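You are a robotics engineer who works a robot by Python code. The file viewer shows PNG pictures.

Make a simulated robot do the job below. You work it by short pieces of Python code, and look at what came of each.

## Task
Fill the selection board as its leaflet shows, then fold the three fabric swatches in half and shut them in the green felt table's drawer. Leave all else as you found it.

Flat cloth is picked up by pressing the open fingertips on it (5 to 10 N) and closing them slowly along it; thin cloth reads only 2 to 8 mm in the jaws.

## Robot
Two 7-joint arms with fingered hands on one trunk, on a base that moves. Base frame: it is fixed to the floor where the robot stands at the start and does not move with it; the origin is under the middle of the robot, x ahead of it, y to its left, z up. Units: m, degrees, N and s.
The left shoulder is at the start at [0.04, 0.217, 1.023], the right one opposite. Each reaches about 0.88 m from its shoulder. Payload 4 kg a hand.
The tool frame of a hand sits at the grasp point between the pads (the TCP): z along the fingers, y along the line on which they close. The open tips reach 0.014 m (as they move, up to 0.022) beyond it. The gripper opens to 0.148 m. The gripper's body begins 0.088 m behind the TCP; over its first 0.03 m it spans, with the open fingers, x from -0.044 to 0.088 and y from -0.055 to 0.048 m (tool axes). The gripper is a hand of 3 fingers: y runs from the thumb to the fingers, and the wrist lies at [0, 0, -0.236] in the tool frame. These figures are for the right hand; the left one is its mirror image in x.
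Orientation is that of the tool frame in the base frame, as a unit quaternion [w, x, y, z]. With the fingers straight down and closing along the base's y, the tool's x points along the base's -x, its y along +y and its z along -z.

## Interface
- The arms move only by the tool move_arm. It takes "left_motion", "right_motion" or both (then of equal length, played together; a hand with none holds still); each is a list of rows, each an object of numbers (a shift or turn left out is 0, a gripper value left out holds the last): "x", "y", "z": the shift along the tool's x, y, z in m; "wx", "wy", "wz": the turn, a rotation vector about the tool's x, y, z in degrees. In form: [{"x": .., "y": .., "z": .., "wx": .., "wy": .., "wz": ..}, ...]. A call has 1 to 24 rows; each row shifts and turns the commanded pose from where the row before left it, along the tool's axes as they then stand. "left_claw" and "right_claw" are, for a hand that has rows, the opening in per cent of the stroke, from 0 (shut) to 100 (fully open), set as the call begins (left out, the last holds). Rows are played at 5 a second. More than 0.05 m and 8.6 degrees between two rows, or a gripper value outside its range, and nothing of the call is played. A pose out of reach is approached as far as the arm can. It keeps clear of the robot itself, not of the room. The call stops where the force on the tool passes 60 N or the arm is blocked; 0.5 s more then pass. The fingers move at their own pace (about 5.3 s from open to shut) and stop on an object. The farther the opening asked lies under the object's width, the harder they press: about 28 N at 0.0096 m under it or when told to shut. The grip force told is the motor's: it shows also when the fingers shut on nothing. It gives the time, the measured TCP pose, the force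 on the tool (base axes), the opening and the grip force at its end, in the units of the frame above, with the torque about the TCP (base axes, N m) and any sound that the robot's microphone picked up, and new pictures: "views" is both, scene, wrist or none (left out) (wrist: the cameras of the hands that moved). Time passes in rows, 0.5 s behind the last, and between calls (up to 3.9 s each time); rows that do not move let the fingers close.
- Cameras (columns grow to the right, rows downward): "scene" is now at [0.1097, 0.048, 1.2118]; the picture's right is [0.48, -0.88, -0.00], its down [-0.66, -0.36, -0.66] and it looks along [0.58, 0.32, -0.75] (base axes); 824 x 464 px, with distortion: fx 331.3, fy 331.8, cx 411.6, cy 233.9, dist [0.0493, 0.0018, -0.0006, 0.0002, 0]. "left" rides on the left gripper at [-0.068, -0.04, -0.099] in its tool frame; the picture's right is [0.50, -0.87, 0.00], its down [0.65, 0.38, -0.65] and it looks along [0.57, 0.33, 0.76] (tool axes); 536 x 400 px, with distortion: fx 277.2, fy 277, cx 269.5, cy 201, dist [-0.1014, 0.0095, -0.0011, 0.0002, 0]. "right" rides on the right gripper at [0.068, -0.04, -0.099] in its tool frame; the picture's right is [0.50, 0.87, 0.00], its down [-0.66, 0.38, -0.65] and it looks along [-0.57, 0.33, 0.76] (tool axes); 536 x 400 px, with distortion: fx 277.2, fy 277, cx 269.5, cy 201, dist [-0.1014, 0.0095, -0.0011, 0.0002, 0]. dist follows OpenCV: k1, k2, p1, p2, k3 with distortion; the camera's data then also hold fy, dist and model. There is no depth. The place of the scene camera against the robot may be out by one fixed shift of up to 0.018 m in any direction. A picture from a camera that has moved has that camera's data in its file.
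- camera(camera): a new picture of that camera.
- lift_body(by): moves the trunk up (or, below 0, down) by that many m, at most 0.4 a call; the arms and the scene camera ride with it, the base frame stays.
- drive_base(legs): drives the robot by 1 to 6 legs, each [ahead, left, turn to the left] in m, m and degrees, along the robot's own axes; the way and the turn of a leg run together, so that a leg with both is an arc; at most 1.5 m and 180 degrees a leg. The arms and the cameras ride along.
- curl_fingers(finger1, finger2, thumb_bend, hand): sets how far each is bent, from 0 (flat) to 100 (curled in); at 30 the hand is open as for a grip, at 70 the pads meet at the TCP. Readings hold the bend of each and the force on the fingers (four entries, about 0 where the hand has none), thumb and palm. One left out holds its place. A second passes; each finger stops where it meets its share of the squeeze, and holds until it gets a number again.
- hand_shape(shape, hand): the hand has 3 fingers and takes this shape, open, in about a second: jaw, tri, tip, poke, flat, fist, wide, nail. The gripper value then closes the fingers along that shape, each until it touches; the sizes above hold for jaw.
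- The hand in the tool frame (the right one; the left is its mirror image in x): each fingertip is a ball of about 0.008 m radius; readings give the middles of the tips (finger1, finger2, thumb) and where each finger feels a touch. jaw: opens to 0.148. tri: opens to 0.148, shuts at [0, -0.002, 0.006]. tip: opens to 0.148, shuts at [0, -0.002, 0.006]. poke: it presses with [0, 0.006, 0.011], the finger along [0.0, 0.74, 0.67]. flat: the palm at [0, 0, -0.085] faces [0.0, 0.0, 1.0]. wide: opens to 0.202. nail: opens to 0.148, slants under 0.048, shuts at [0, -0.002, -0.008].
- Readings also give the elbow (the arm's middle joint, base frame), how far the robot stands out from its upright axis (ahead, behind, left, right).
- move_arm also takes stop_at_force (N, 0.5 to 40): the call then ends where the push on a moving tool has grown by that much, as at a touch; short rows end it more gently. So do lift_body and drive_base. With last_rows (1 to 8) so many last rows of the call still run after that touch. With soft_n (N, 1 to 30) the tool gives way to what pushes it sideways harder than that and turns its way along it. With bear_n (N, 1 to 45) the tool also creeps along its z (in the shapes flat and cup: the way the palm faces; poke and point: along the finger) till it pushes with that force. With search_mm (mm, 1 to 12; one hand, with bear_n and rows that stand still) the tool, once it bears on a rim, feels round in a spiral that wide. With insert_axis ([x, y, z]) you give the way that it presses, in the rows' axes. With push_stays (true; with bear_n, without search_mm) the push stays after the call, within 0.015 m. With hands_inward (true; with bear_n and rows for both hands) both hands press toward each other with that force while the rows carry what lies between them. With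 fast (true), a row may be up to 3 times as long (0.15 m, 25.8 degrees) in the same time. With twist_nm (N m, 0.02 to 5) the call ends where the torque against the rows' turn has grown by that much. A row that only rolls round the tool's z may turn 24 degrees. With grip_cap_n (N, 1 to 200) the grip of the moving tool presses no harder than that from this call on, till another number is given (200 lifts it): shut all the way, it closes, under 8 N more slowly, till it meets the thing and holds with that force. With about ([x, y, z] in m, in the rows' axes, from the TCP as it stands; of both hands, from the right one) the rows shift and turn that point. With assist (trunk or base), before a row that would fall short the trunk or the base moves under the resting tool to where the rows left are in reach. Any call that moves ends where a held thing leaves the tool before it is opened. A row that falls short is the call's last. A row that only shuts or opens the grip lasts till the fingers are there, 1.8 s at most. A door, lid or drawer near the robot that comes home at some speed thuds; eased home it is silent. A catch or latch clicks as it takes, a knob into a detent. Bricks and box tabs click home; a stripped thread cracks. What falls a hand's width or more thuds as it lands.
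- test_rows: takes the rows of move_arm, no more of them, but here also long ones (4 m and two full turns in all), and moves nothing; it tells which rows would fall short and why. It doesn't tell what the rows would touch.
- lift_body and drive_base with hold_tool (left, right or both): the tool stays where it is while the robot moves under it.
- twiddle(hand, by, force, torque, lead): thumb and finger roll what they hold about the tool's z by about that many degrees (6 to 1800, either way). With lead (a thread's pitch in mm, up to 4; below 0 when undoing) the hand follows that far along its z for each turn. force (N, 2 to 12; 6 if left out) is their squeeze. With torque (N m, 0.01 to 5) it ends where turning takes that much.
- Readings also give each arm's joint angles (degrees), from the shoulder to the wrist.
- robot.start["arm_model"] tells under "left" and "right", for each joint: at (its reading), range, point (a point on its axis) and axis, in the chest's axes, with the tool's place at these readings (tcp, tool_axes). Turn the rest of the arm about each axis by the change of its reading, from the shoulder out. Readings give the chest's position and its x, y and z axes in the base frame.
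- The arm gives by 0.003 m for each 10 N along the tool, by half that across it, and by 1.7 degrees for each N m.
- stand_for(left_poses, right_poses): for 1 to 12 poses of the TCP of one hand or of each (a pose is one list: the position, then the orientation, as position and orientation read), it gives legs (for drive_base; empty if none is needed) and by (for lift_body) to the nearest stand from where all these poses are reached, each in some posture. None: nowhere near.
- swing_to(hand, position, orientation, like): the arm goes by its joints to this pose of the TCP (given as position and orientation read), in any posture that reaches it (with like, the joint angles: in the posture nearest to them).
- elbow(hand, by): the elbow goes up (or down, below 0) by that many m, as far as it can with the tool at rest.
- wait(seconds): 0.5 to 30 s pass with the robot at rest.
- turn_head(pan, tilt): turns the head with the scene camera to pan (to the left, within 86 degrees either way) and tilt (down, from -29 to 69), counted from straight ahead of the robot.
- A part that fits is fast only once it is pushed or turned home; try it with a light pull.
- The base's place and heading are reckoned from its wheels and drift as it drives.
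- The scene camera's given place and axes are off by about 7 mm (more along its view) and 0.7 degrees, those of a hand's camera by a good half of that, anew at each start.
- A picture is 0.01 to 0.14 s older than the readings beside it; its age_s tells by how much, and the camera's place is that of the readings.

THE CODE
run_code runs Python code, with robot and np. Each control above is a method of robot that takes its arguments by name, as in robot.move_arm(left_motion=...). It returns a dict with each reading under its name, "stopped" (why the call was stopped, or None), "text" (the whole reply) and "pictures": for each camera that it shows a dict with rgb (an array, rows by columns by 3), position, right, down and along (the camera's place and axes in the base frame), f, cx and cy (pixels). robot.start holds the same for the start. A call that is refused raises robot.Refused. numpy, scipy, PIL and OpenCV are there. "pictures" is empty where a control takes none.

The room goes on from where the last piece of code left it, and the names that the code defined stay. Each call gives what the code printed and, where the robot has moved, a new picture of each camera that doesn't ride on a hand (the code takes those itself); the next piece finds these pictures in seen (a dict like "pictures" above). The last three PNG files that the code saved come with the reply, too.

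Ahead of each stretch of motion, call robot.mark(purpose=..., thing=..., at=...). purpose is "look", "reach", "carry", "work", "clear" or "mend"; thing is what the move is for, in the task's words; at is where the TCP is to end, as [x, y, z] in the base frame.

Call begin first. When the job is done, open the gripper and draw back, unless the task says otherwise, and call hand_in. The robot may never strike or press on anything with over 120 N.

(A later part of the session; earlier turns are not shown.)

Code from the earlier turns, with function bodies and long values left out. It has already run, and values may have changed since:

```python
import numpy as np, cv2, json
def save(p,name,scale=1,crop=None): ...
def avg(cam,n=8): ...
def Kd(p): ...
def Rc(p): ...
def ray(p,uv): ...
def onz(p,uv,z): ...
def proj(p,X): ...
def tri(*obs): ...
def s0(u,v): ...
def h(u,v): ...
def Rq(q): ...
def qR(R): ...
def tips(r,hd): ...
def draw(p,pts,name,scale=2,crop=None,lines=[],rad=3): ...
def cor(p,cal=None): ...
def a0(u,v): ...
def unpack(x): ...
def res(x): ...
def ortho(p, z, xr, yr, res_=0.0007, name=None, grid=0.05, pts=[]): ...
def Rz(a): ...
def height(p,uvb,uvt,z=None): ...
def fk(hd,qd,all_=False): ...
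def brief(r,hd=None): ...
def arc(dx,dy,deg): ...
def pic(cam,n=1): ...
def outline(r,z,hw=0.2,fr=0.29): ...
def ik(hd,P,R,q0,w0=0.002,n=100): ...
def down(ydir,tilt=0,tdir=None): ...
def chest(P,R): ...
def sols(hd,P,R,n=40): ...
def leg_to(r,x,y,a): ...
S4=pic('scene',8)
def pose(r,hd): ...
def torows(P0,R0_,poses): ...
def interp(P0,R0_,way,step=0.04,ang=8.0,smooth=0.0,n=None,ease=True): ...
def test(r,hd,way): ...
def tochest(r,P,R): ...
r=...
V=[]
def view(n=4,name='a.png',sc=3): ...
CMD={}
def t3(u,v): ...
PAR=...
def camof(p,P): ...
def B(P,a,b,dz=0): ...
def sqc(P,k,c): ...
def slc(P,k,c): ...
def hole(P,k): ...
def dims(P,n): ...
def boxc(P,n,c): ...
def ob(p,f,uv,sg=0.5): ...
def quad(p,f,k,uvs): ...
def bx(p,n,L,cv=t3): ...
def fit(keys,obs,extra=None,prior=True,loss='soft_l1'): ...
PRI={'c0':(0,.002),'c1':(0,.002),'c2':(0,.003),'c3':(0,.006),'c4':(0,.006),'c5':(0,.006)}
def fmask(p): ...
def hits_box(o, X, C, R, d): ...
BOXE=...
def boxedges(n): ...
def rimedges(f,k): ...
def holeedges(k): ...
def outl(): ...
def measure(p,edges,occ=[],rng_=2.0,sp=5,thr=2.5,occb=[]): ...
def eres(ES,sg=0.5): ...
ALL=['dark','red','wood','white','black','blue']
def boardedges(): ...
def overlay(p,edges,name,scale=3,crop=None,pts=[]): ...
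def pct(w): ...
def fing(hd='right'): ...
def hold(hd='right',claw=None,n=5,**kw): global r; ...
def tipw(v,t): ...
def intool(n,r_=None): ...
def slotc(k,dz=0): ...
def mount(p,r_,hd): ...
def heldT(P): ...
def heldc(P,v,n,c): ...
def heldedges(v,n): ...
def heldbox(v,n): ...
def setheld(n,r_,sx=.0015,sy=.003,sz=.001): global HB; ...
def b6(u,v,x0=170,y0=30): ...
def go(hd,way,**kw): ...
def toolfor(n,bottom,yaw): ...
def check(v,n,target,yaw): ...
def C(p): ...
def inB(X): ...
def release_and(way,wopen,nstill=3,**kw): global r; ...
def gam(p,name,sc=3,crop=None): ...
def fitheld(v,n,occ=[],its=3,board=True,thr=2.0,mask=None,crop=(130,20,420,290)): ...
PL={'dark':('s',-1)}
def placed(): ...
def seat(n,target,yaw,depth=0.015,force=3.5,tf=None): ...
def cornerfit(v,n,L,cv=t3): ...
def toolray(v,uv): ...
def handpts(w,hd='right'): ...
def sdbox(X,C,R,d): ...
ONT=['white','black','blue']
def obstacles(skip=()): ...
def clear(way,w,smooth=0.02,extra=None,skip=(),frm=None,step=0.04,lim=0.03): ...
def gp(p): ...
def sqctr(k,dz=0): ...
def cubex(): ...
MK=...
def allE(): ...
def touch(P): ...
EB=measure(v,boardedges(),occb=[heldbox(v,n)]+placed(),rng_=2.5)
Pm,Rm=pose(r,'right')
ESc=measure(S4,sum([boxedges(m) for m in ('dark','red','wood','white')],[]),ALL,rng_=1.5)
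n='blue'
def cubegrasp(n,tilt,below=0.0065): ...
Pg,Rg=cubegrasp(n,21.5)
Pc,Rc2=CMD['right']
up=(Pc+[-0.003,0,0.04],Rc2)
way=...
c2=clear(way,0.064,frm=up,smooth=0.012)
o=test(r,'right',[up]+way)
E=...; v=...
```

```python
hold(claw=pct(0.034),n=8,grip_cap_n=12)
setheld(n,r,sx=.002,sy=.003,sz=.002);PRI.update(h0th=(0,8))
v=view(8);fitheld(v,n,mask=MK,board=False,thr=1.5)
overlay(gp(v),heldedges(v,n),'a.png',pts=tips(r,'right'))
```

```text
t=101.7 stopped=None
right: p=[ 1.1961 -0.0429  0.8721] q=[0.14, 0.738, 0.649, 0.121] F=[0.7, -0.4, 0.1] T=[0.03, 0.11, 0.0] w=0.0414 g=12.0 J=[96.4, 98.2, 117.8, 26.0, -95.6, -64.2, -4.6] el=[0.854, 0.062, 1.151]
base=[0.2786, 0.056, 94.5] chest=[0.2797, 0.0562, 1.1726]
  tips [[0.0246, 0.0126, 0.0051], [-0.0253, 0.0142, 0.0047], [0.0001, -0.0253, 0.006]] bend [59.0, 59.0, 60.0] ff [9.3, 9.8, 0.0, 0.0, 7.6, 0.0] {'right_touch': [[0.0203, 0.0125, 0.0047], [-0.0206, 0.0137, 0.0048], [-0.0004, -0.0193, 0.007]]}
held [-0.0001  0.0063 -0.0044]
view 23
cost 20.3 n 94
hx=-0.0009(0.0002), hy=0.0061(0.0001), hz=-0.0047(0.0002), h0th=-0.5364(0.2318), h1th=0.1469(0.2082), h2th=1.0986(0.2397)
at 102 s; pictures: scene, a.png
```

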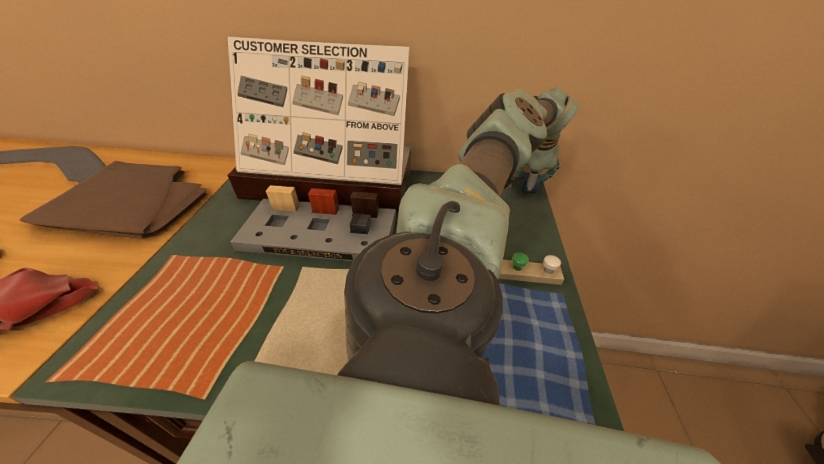

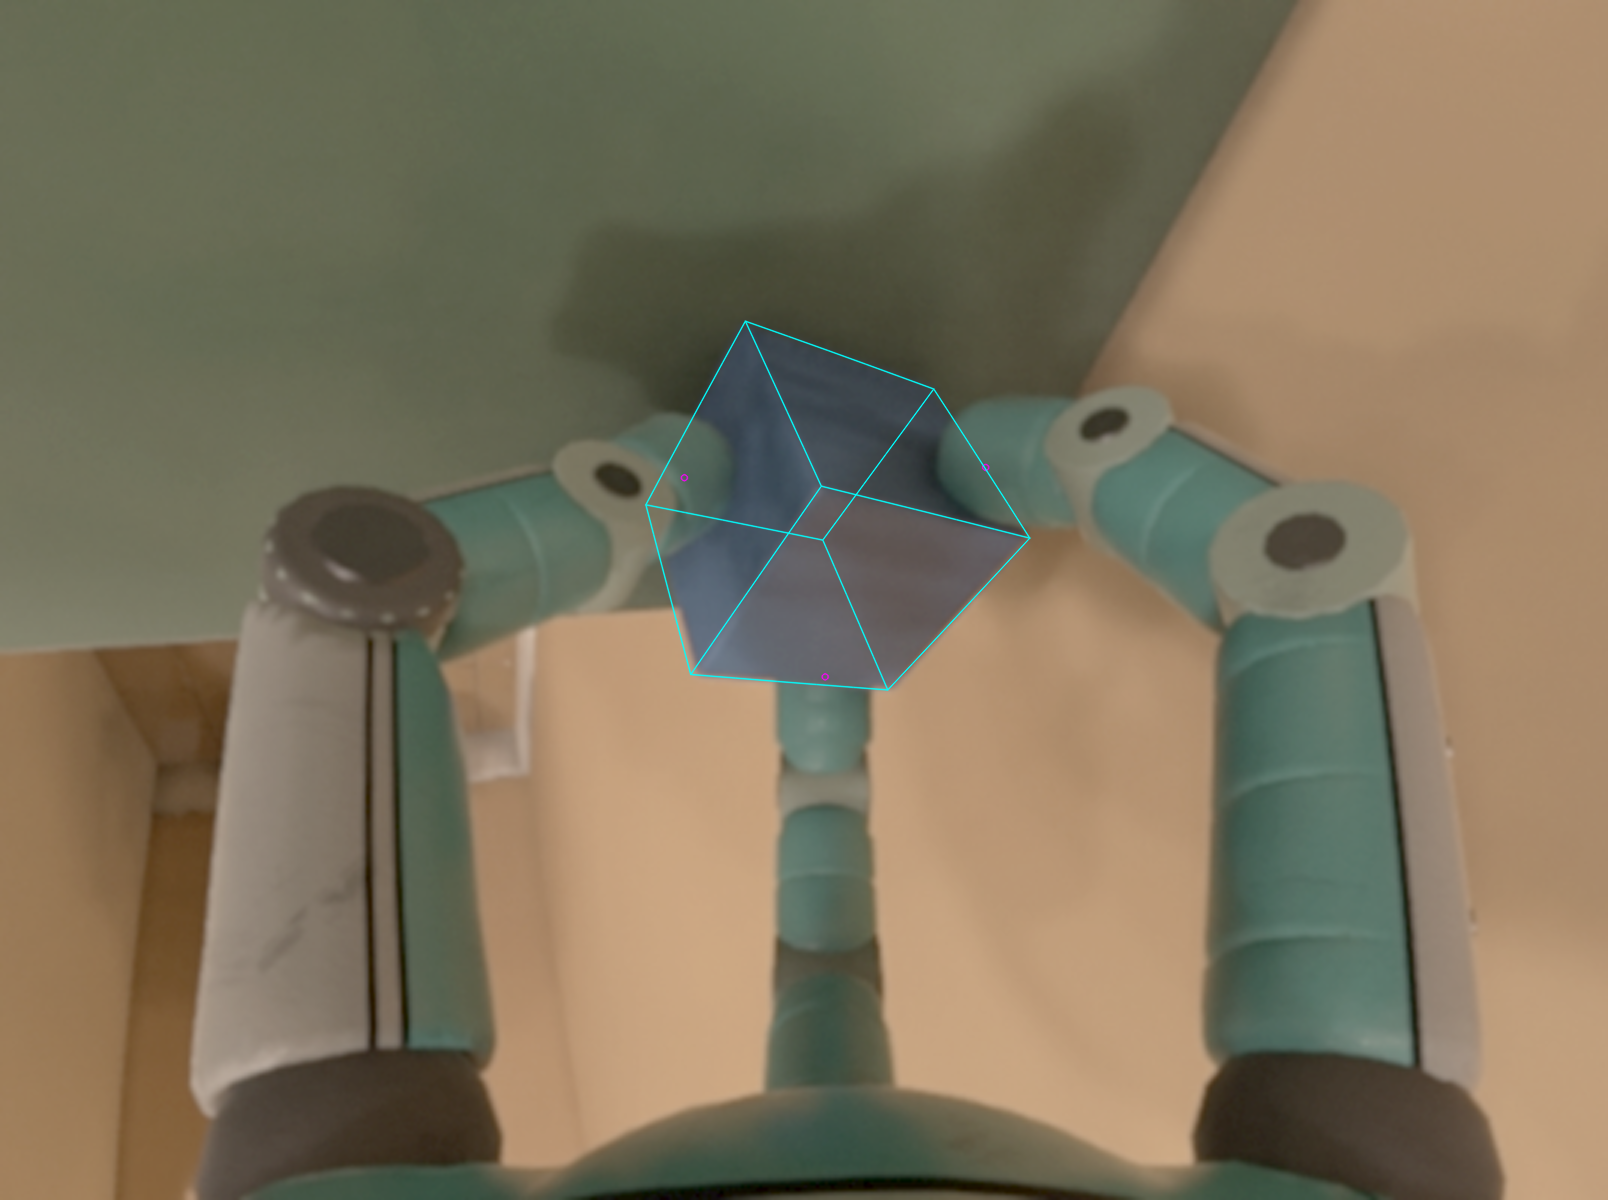

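```python
ONT.remove('blue')
Ph,Rp=toolfor(n,sqctr(0,0.010),PAR['bth'])
way=[(Pg+[-0.015,0,0.045],Rg),([1.0,0.07,0.945],down(-3,21.5)),([0.89,0.25,0.947],down(4,21.5)),(Ph+[-0.002,-0.01,0.036],Rp),(Ph,Rp)]
print(Ph);c=clear(way,0.045,smooth=0.015,extra=cubex(),skip=['table']);o=test(r,'right',way)
if c>4 and 'every row' in o['text']:
    robot.mark(purpose="carry",thing="blue cube",at=(Ph-[0,0,0.02]).tolist())
    go('right',way,step=0.034,smooth=0.015);fing()
    v=view(8);fitheld(v,n,mask=MK);check(v,n,sqctr(0),PAR['bth']);gam(v,'b.png',5,(130,20,420,290))
    print('thumb bottom over cube bottom',tips(r,'right')[2][2]-0.008-heldbox(v,n)[0][2])
```

```text
[0.8771 0.4401 0.9086]
clearance mm {'board': (np.float64(7.9), 59, 33), 'dark': (np.float64(24.7), 52, 35), 'red': (np.float64(18.8), 59, 35), 'black': (np.float64(21.2), 51, 33)}
every row is in reach
right fingertips at the last pose, as now bent (base frame): [[0.886, 0.466, 0.908], [0.894, 0.416, 0.909], [0.855, 0.436, 0.895]]
t=107.6 stopped=None
right: p=[0.8771 0.4402 0.9078] q=[0.124, 0.648, 0.74, 0.132] F=[0.7, -0.2, -1.8] T=[-0.01, 0.05, 0.01] w=0.0401 g=11.4 J=[82.1, 4.0, 90.8, 106.1, -49.3, -86.2, 0.9] el=[0.518, 0.473, 1.125]
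base=[0.2786, 0.056, 94.5] chest=[0.2776, 0.0591, 1.1737]
  err mm [ 0.   0.1 -0.8] deg [ 0.01 -0.07 -0.18]
   ["right joints allow a turn about the tool's z of: [190.0, -250.0]"]
  tips [[0.0252, 0.0149, 0.0064], [-0.0254, 0.0155, 0.0059], [-0.0003, -0.0238, 0.0049]] bend [59.0, 58.0, 60.0] ff [11.8, 12.0, 0.0, 0.1, 5.2, 0.0] {'right_touch': [[0.0194, 0.015, 0.0059], [-0.0196, 0.0152, 0.0059], [-0.0012, -0.0177, 0.0074]]}
view 24
cost 19.2 n 84
hx=-0.0008(0.0002), hy=0.0077(0.0001), hz=-0.0044(0.0002), h0th=-2.4611(0.2325), h1th=0.9439(0.2909), h2th=-0.1617(0.2997)
cost 9.3 n 44
bx=0.8811(0.0001), by=0.4400(0.0001), bth=7.6569(0.1538)
bottom-target (a,b,z) mm [3.  0.2 9.5] rot [ 0.3 -2.   1.4]
thumb bottom over cube bottom 0.010460722059427163
at 108 s; pictures: scene, a.png, b.png
```

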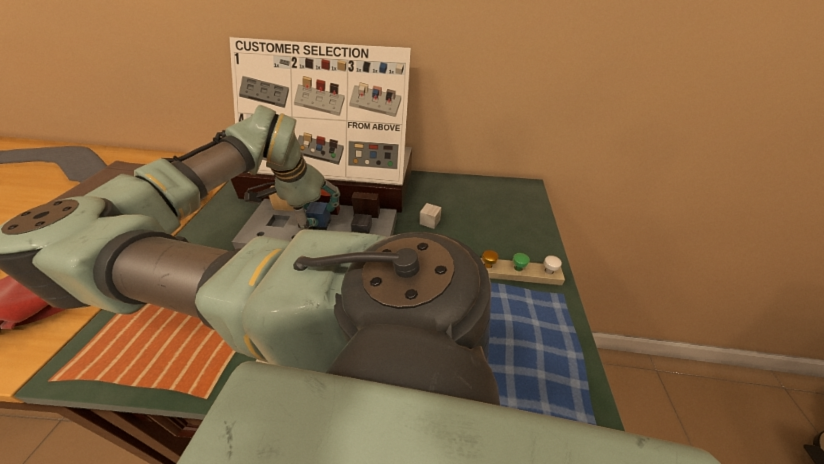

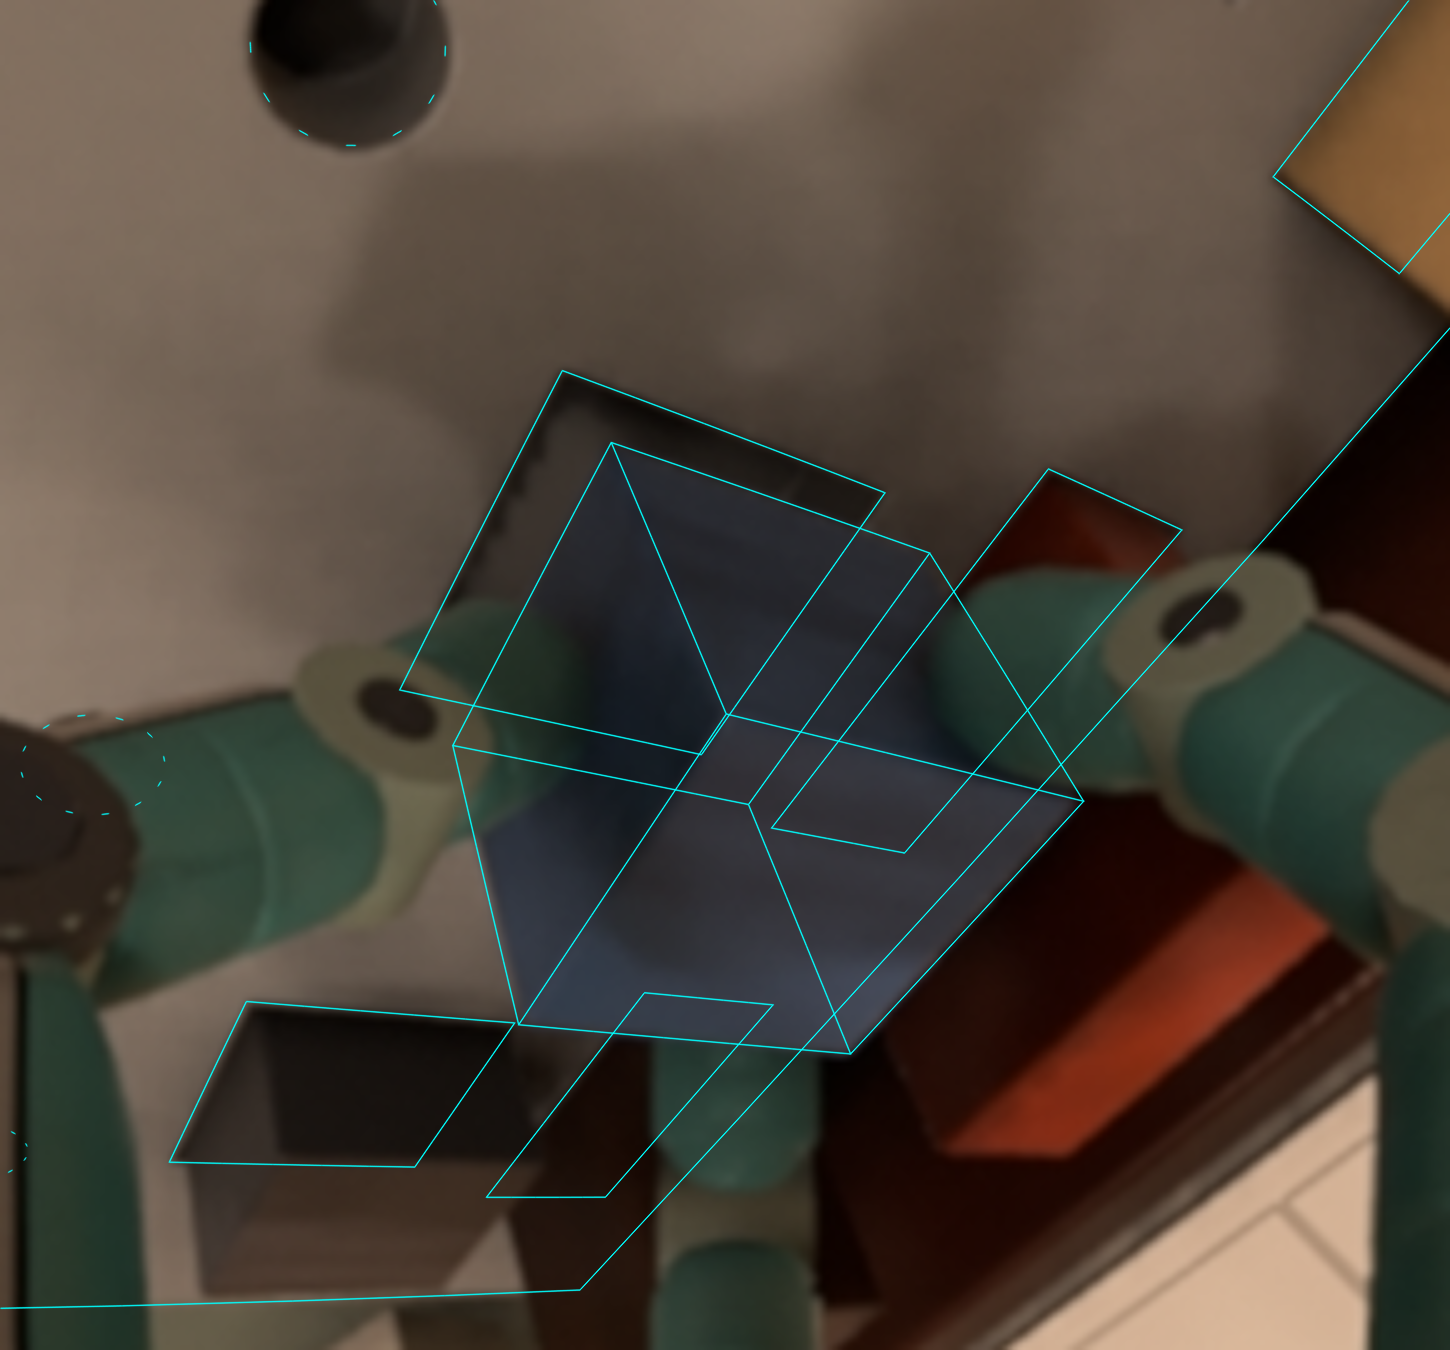

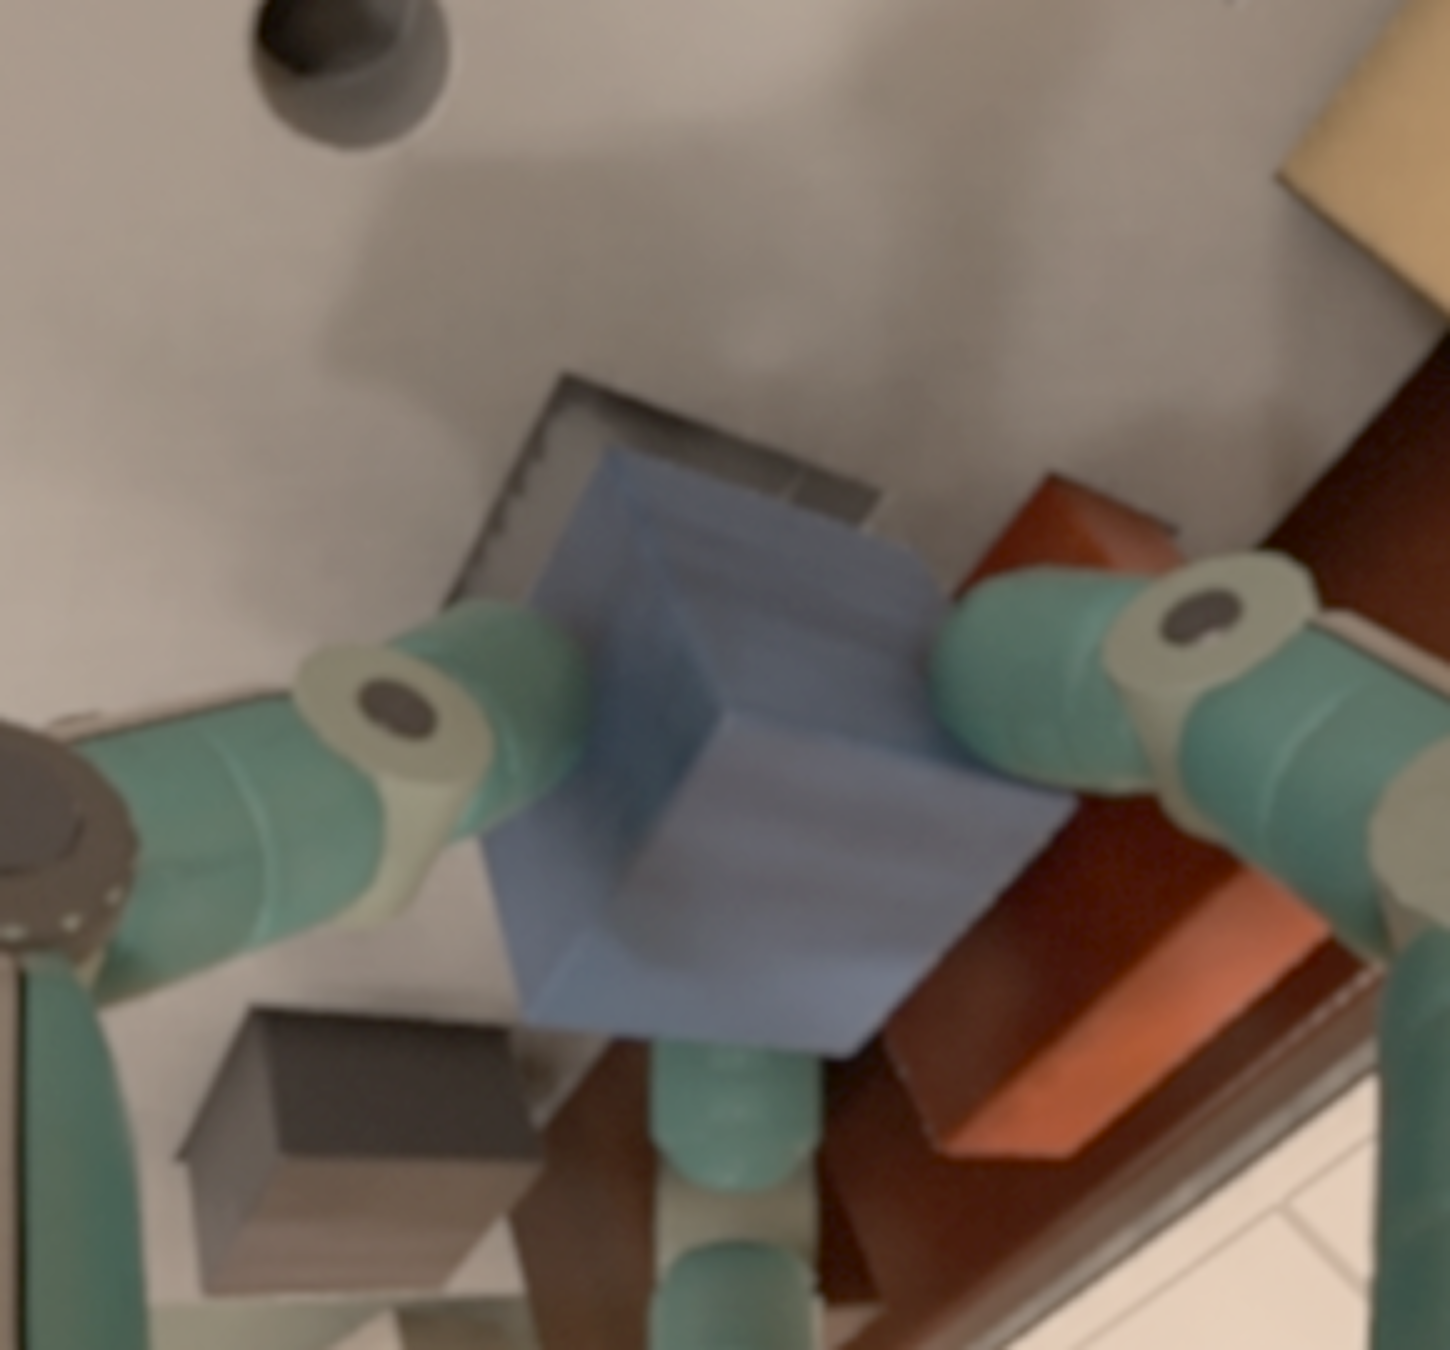

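```python
r=robot.wait(seconds=0.5);fing()
v=view(4);fitheld(v,n,mask=MK,its=2,board=False);check(v,n,sqctr(0),PAR['bth'])
seat(n,sqctr(0),PAR['bth'],depth=0.005)
v=view(4);check(v,n,sqctr(0),PAR['bth']);gam(v,'a.png',5,(130,20,420,290))
```

```text
tips [[0.0252, 0.0149, 0.0064], [-0.0254, 0.0155, 0.0059], [-0.0003, -0.0238, 0.0049]] bend [59.0, 58.0, 60.0] ff [12.0, 12.2, 0.0, 0.1, 5.1, 0.0] {'right_touch': [[0.02, 0.0149, 0.0057], [-0.0199, 0.0156, 0.0063], [-0.0004, -0.0183, 0.0065]]}
view 25
cost 19.2 n 83
hx=-0.0008(0.0001), hy=0.0077(0.0001), hz=-0.0043(0.0002), h0th=-2.2977(0.2332), h1th=0.6350(0.2225), h2th=0.1038(0.2978)
bottom-target (a,b,z) mm [3.2 0.  9.4] rot [ 0.1 -1.8  1. ]
t=109.5 stopped=None
right: p=[0.8754 0.4403 0.8894] q=[0.118, 0.656, 0.736, 0.119] F=[-0.5, 0.2, -0.2] T=[-0.04, 0.04, 0.0] w=0.0401 g=12.2 J=[81.0, 4.5, 92.6, 104.2, -49.7, -85.6, 2.9] el=[0.522, 0.472, 1.117]
base=[0.2786, 0.056, 94.5] chest=[0.2776, 0.0591, 1.1737]
  err mm [ 0.4  0.4 -0.2] deg [-0.17 -0.26 -0.05]
   ["right joints allow a turn about the tool's z of: [180.0, -250.0]"]
  tips [[0.0248, 0.0159, 0.0063], [-0.0248, 0.0159, 0.006], [0.0005, -0.0232, 0.005]] bend [59.0, 58.0, 60.0] ff [12.3, 12.5, 0.1, 0.1, 5.6, 0.1] {'right_touch': [[0.0202, 0.016, 0.0067], [-0.0197, 0.0141, 0.0062], [0.0002, -0.0187, 0.0079]]}
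view 26
bottom-target (a,b,z) mm [ 0.4  0.1 -9.1] rot [-0.2 -0.2 -0. ]
at 110 s; pictures: scene, a.png
```

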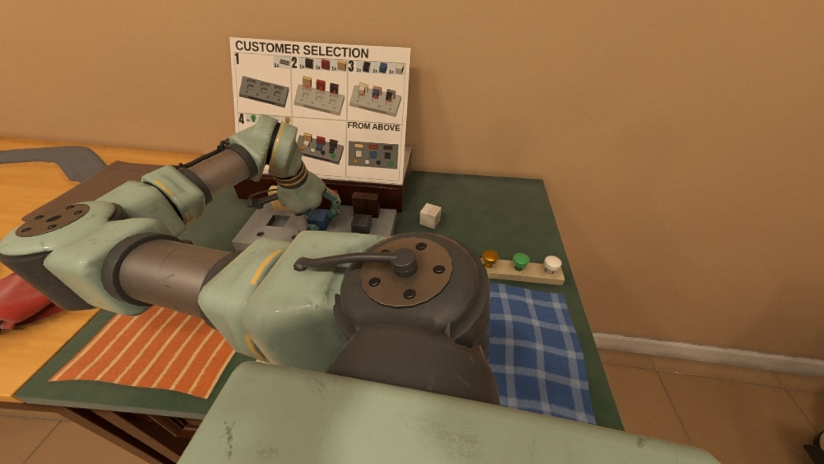

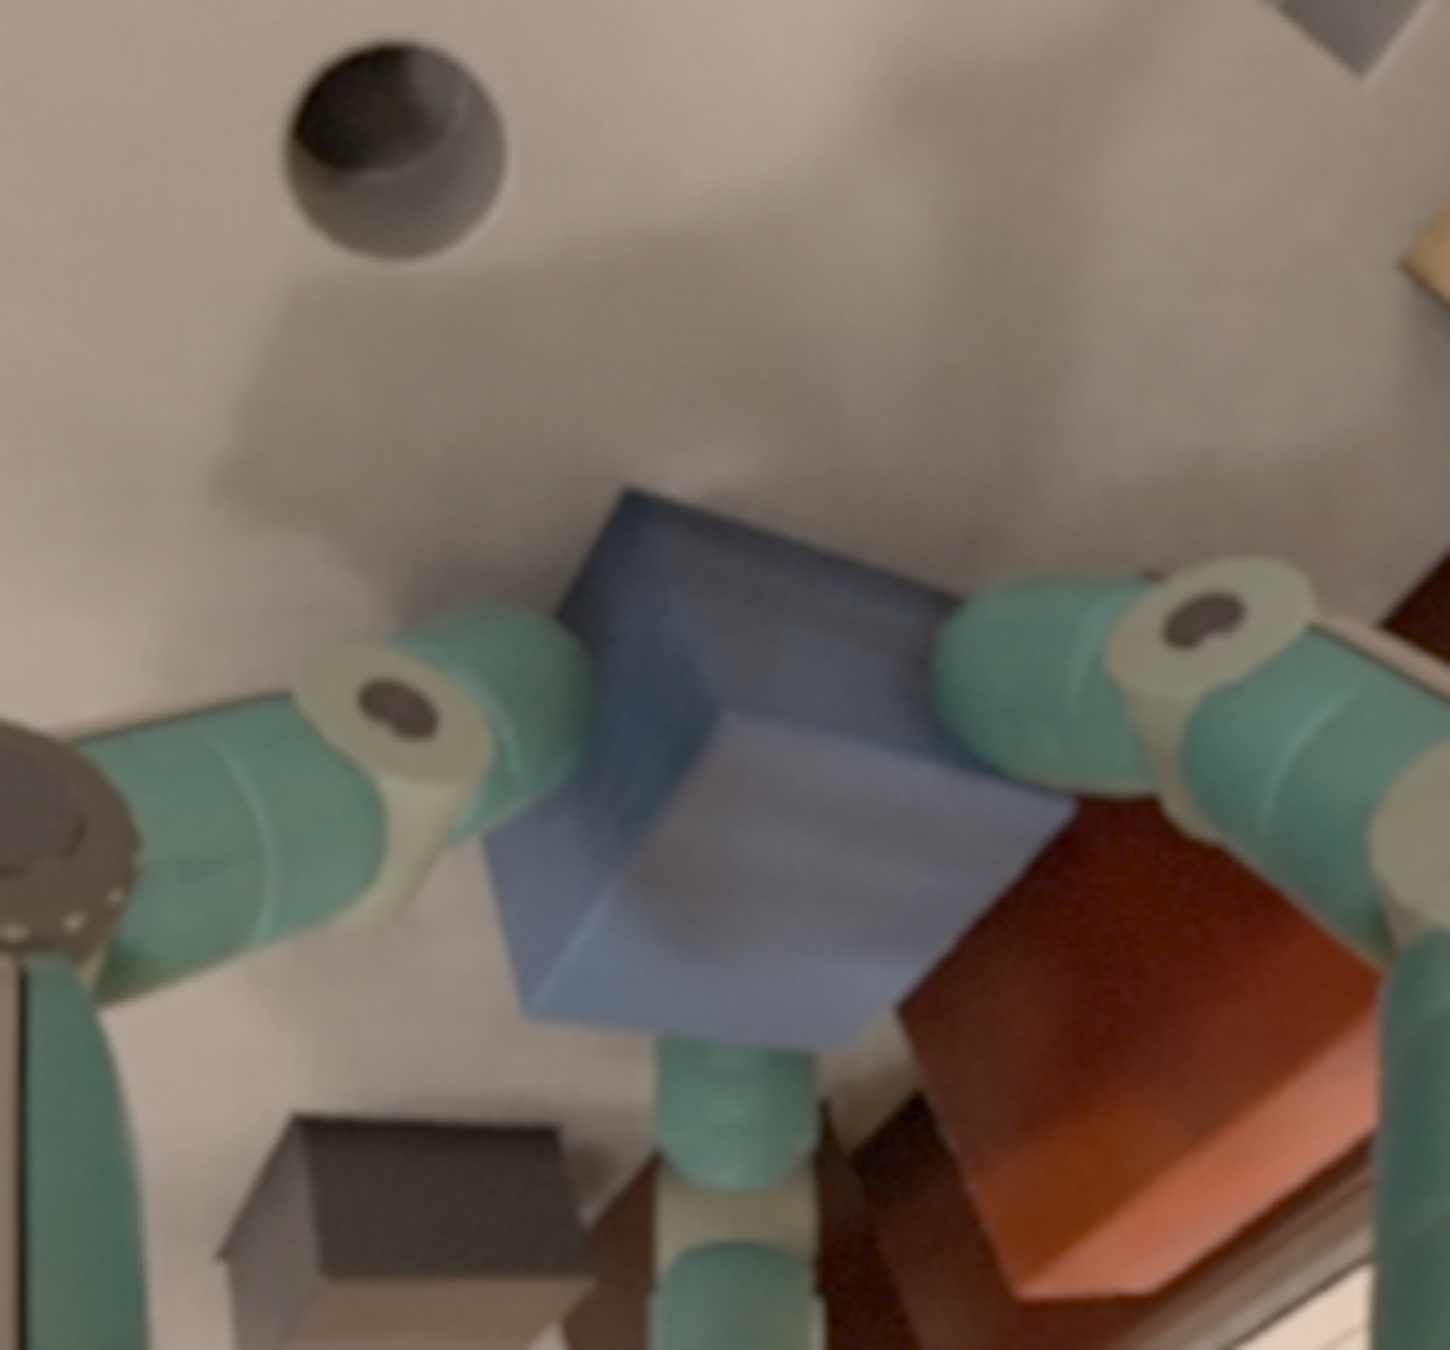

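```python
PL['blue']=('c',0)
Pc,Rc2=CMD['right']
zs=[0,.001,.0025,.005,.010,.02,.032,.04]
ps=[(Pc+[-0.1*z,0,z],Rc2) for z in zs]
robot.mark(purpose="clear",thing="blue cube",at=ps[-1][0].tolist())
r=robot.move_arm(right_motion=torows(Pc,Rc2,ps),right_claw=pct(0.064));CMD['right']=ps[-1];brief(r,'right');print(r['text'].split('\n')[-3:])
v=view(6);v['mask']=V[4]['mask']
def placedfit(v,m,k,typ='c'):
    d=dims(PAR,m);PAR.update(qa=0.,qb=0.,qz=-0.015)
    def pc(P,c): return B(P,(P['sa'] if typ=='s' else 0)+P['qa']+c[0]*d[0]/2,k*P['sp']+P['qb']+c[1]*d[1]/2,P['qz']+d[2]*c[2])
    ed=[(lambda P,c=c:pc(P,c),lambda P,e=e:pc(P,e)) for c,e in BOXE if c[2]==1 and e[2]==1]
    PRI.update(qa=(0,.0007),qb=(0,.0007))
    for it in range(2):
        E=measure(v,ed,rng_=4-2*it,thr=1.5);fit(['qa','qb','qz'],[],eres(E),loss='cauchy')
    return ed
ed=placedfit(v,'blue',0);overlay(gp(v),ed+boardedges(),'a.png')
```

```text
t=112.6 stopped=None
right: p=[0.8708 0.4401 0.9292] q=[0.117, 0.657, 0.736, 0.117] F=[-0.2, 0.3, -0.5] T=[-0.04, -0.06, -0.02] w=0.0638 g=0.0 J=[85.3, 4.1, 89.3, 105.7, -53.4, -88.4, 3.5] el=[0.519, 0.475, 1.145]
base=[0.2786, 0.056, 94.5] chest=[0.2774, 0.059, 1.1737]
['chest position: [0.2774, 0.059, 1.1737]', 'chest axes: [[-0.0777, 0.997, -0.0042], [-0.997, -0.0777, -0.0005], [-0.0008, 0.0041, 1.0]]', 'head pan, tilt: [-80.1, 42.0]']
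view 27
cost 14.3 n 50
qa=0.0017(0.0004), qb=-0.0004(0.0004), qz=-0.0154(0.0006)
cost 11.0 n 50
qa=0.0016(0.0003), qb=-0.0003(0.0004), qz=-0.0153(0.0006)
at 113 s; pictures: scene, a.png
```

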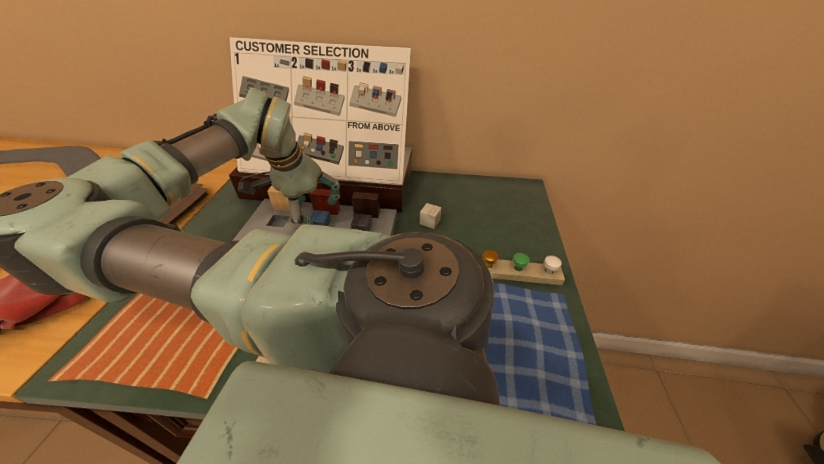

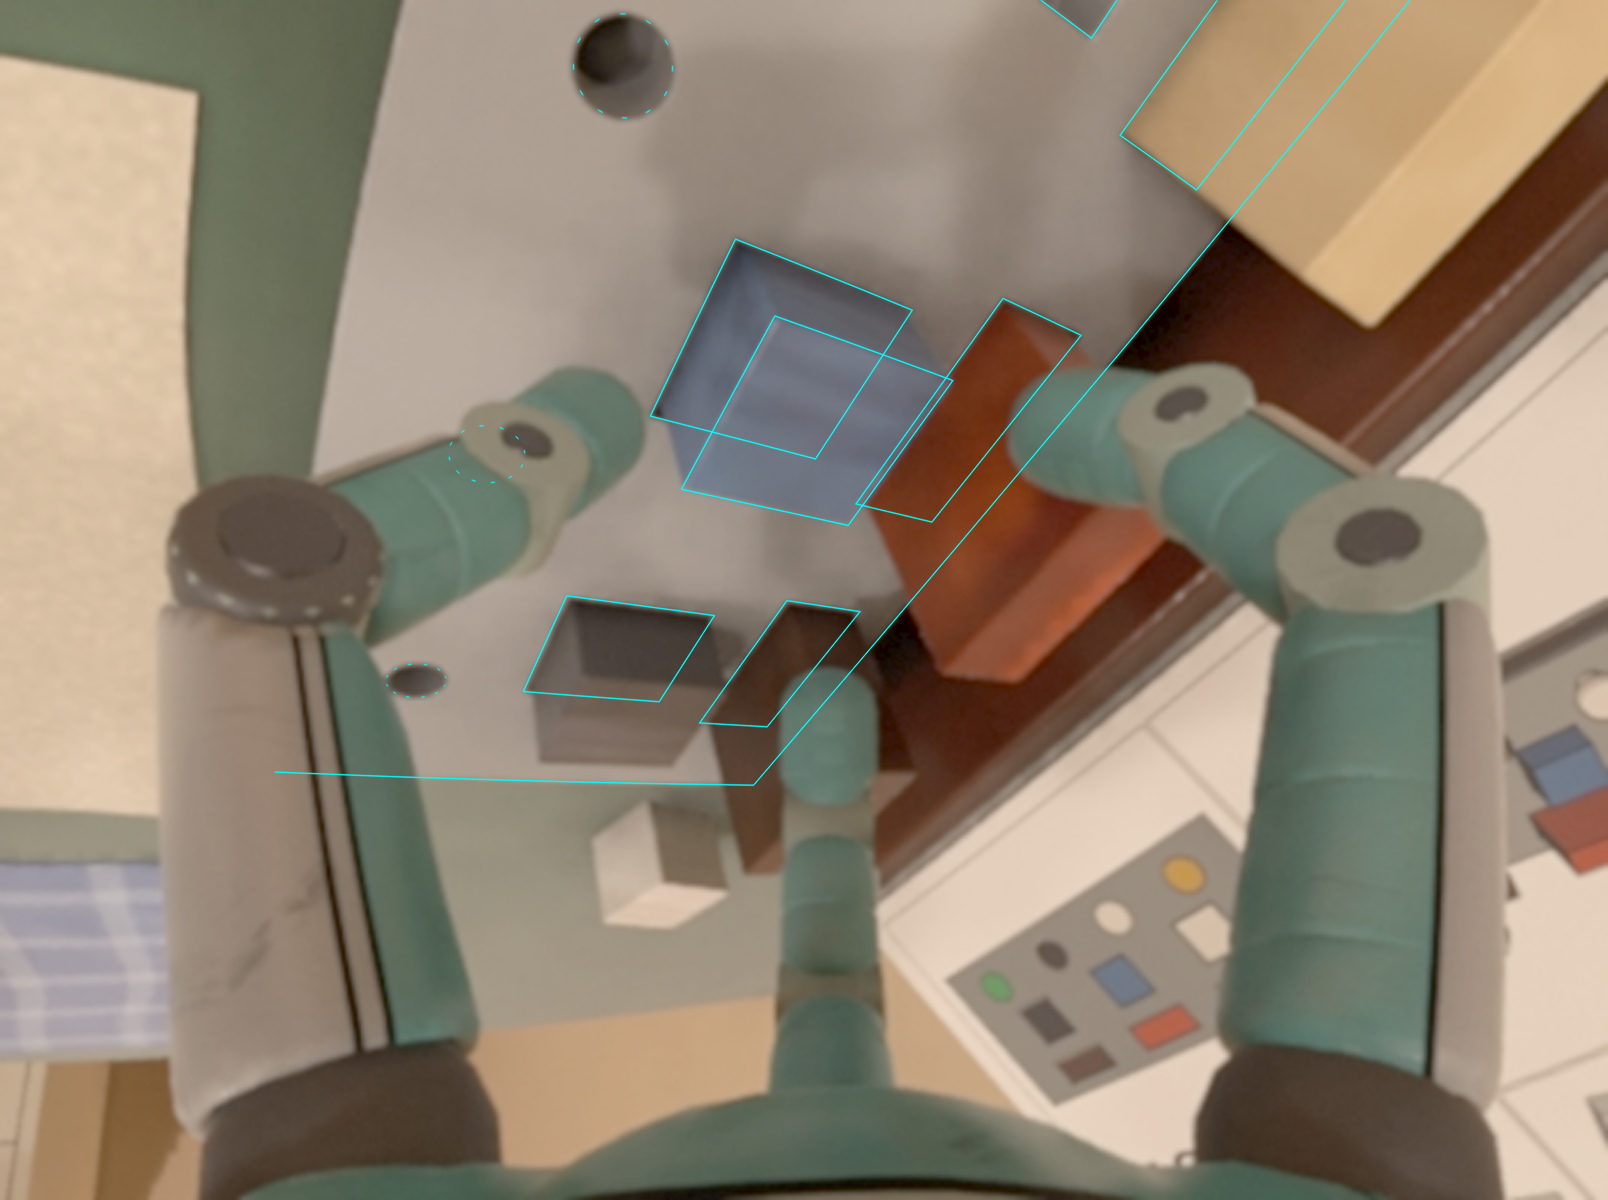

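```python
n='white';Pg,Rg=cubegrasp(n,0,0.011)
way=[([0.875,0.33,0.937],down(3,13)),([0.93,0.22,0.93],down(-7,4)),(Pg+[-0.002,0,0.035],Rg),(Pg,Rg)]
c2=clear(way,0.066,smooth=0.012);o=test(r,'right',way)
if c2>4 and 'every row' in o['text']:
    robot.mark(purpose="reach",thing="white cube",at=Pg.tolist())
    go('right',way,step=0.03,smooth=0.012)
    v=view(6);v['mask']=V[4]['mask']
    for it in range(2):
        E=measure(v,boxedges(n),[n],rng_=4-2*it,thr=1.2);fit([n+'_x',n+'_y',n+'_th'],[],eres(E))
    d=cubegrasp(n,0,0.011)[0]-pose(r,'right')[0];print(intool(n),d)
    overlay(v,boxedges(n),'b.png',2,pts=tips(r,'right'))
    if np.linalg.norm(d)<0.004:
        Pg=Pg+d*[1,1,0];Rg=down(PAR[n+'_th'])
        go('right',[(Pg,Rg)],claw=pct(0.034),n=1,pad=7,grip_cap_n=12);fing()
        setheld(n,r,sx=.002,sy=.003,sz=.002)
        v=view(6);fitheld(v,n,mask=MK,board=False,thr=1.5)
```

```text
clearance mm {'stand': (np.float64(23.9), 59, 6), 'table': (np.float64(19.0), 59, 0), 'leaflet': (np.float64(18.4), 58, 6), 'dark': (np.float64(9.9), 30, 0), 'red': (np.float64(21.7), 0, 0), 'blue': (np.float64(26.0), 0, 18), 'white_t': (np.float64(6.9), 57, 0)}
every row is in reach
right fingertips at the last pose, as now bent (base frame): [[1.016, 0.227, 0.866], [1.003, 0.161, 0.866], [0.95, 0.206, 0.866]]
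t=116.1 stopped=None
right: p=[0.9889 0.198  0.8726] q=[0.0, 0.774, 0.633, -0.001] F=[-0.3, 0.2, 0.0] T=[0.02, -0.02, 0.01] w=0.0638 g=0.0 J=[86.9, 48.0, 101.1, 87.8, -58.6, -97.4, -0.5] el=[0.764, 0.355, 1.154]
base=[0.2786, 0.056, 94.5] chest=[0.2787, 0.058, 1.1707]
  err mm [-0.1  0.6 -0.9] deg [-0.07  0.09  0.01]
   ["right joints allow a turn about the tool's z of: [180.0, -230.0]"]
view 28
cost 30.7 n 93
white_x=0.9894(0.0000), white_y=0.1972(0.0001), white_th=-11.4014(0.1645)
cost 20.7 n 92
white_x=0.9894(0.0000), white_y=0.1972(0.0001), white_th=-11.5373(0.1654)
(array([-0.0007,  0.0007, -0.0058]), np.float64(-0.09187053184339966)) [ 0.0002 -0.0008  0.0009]
t=117.8 stopped=None
right: p=[0.9892 0.1977 0.8728] q=[0.0, 0.774, 0.633, -0.001] F=[-0.3, 1.0, -0.5] T=[-0.1, 0.0, 0.01] w=0.0445 g=12.1 J=[87.0, 48.1, 101.1, 87.7, -58.6, -97.5, -0.5] el=[0.764, 0.355, 1.154]
base=[0.2786, 0.056, 94.5] chest=[0.2789, 0.058, 1.1707]
  err mm [-0.1  1.  -0.7] deg [-0.07  0.09  0.09]
   ["right joints allow a turn about the tool's z of: [180.0, -230.0]"]
  tips [[0.0246, 0.0133, 0.0051], [-0.0259, 0.0136, 0.0046], [0.0003, -0.0267, 0.006]] bend [59.0, 59.0, 59.0] ff [7.9, 8.1, 0.0, 0.0, 7.3, 0.0] {'right_touch': [[0.0198, 0.0132, 0.0043], [-0.0203, 0.0131, 0.0048], [0.0007, -0.0206, 0.0056]]}
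held [-0.0005  0.0003 -0.0056]
view 29
cost 8.8 n 74
hx=-0.0005(0.0001), hy=-0.0009(0.0002), hz=-0.0060(0.0002), h0th=-0.4365(0.3785), h1th=0.2272(0.1494), h2th=0.0019(0.2798)
at 118 s; pictures: scene, b.png, a.png
```

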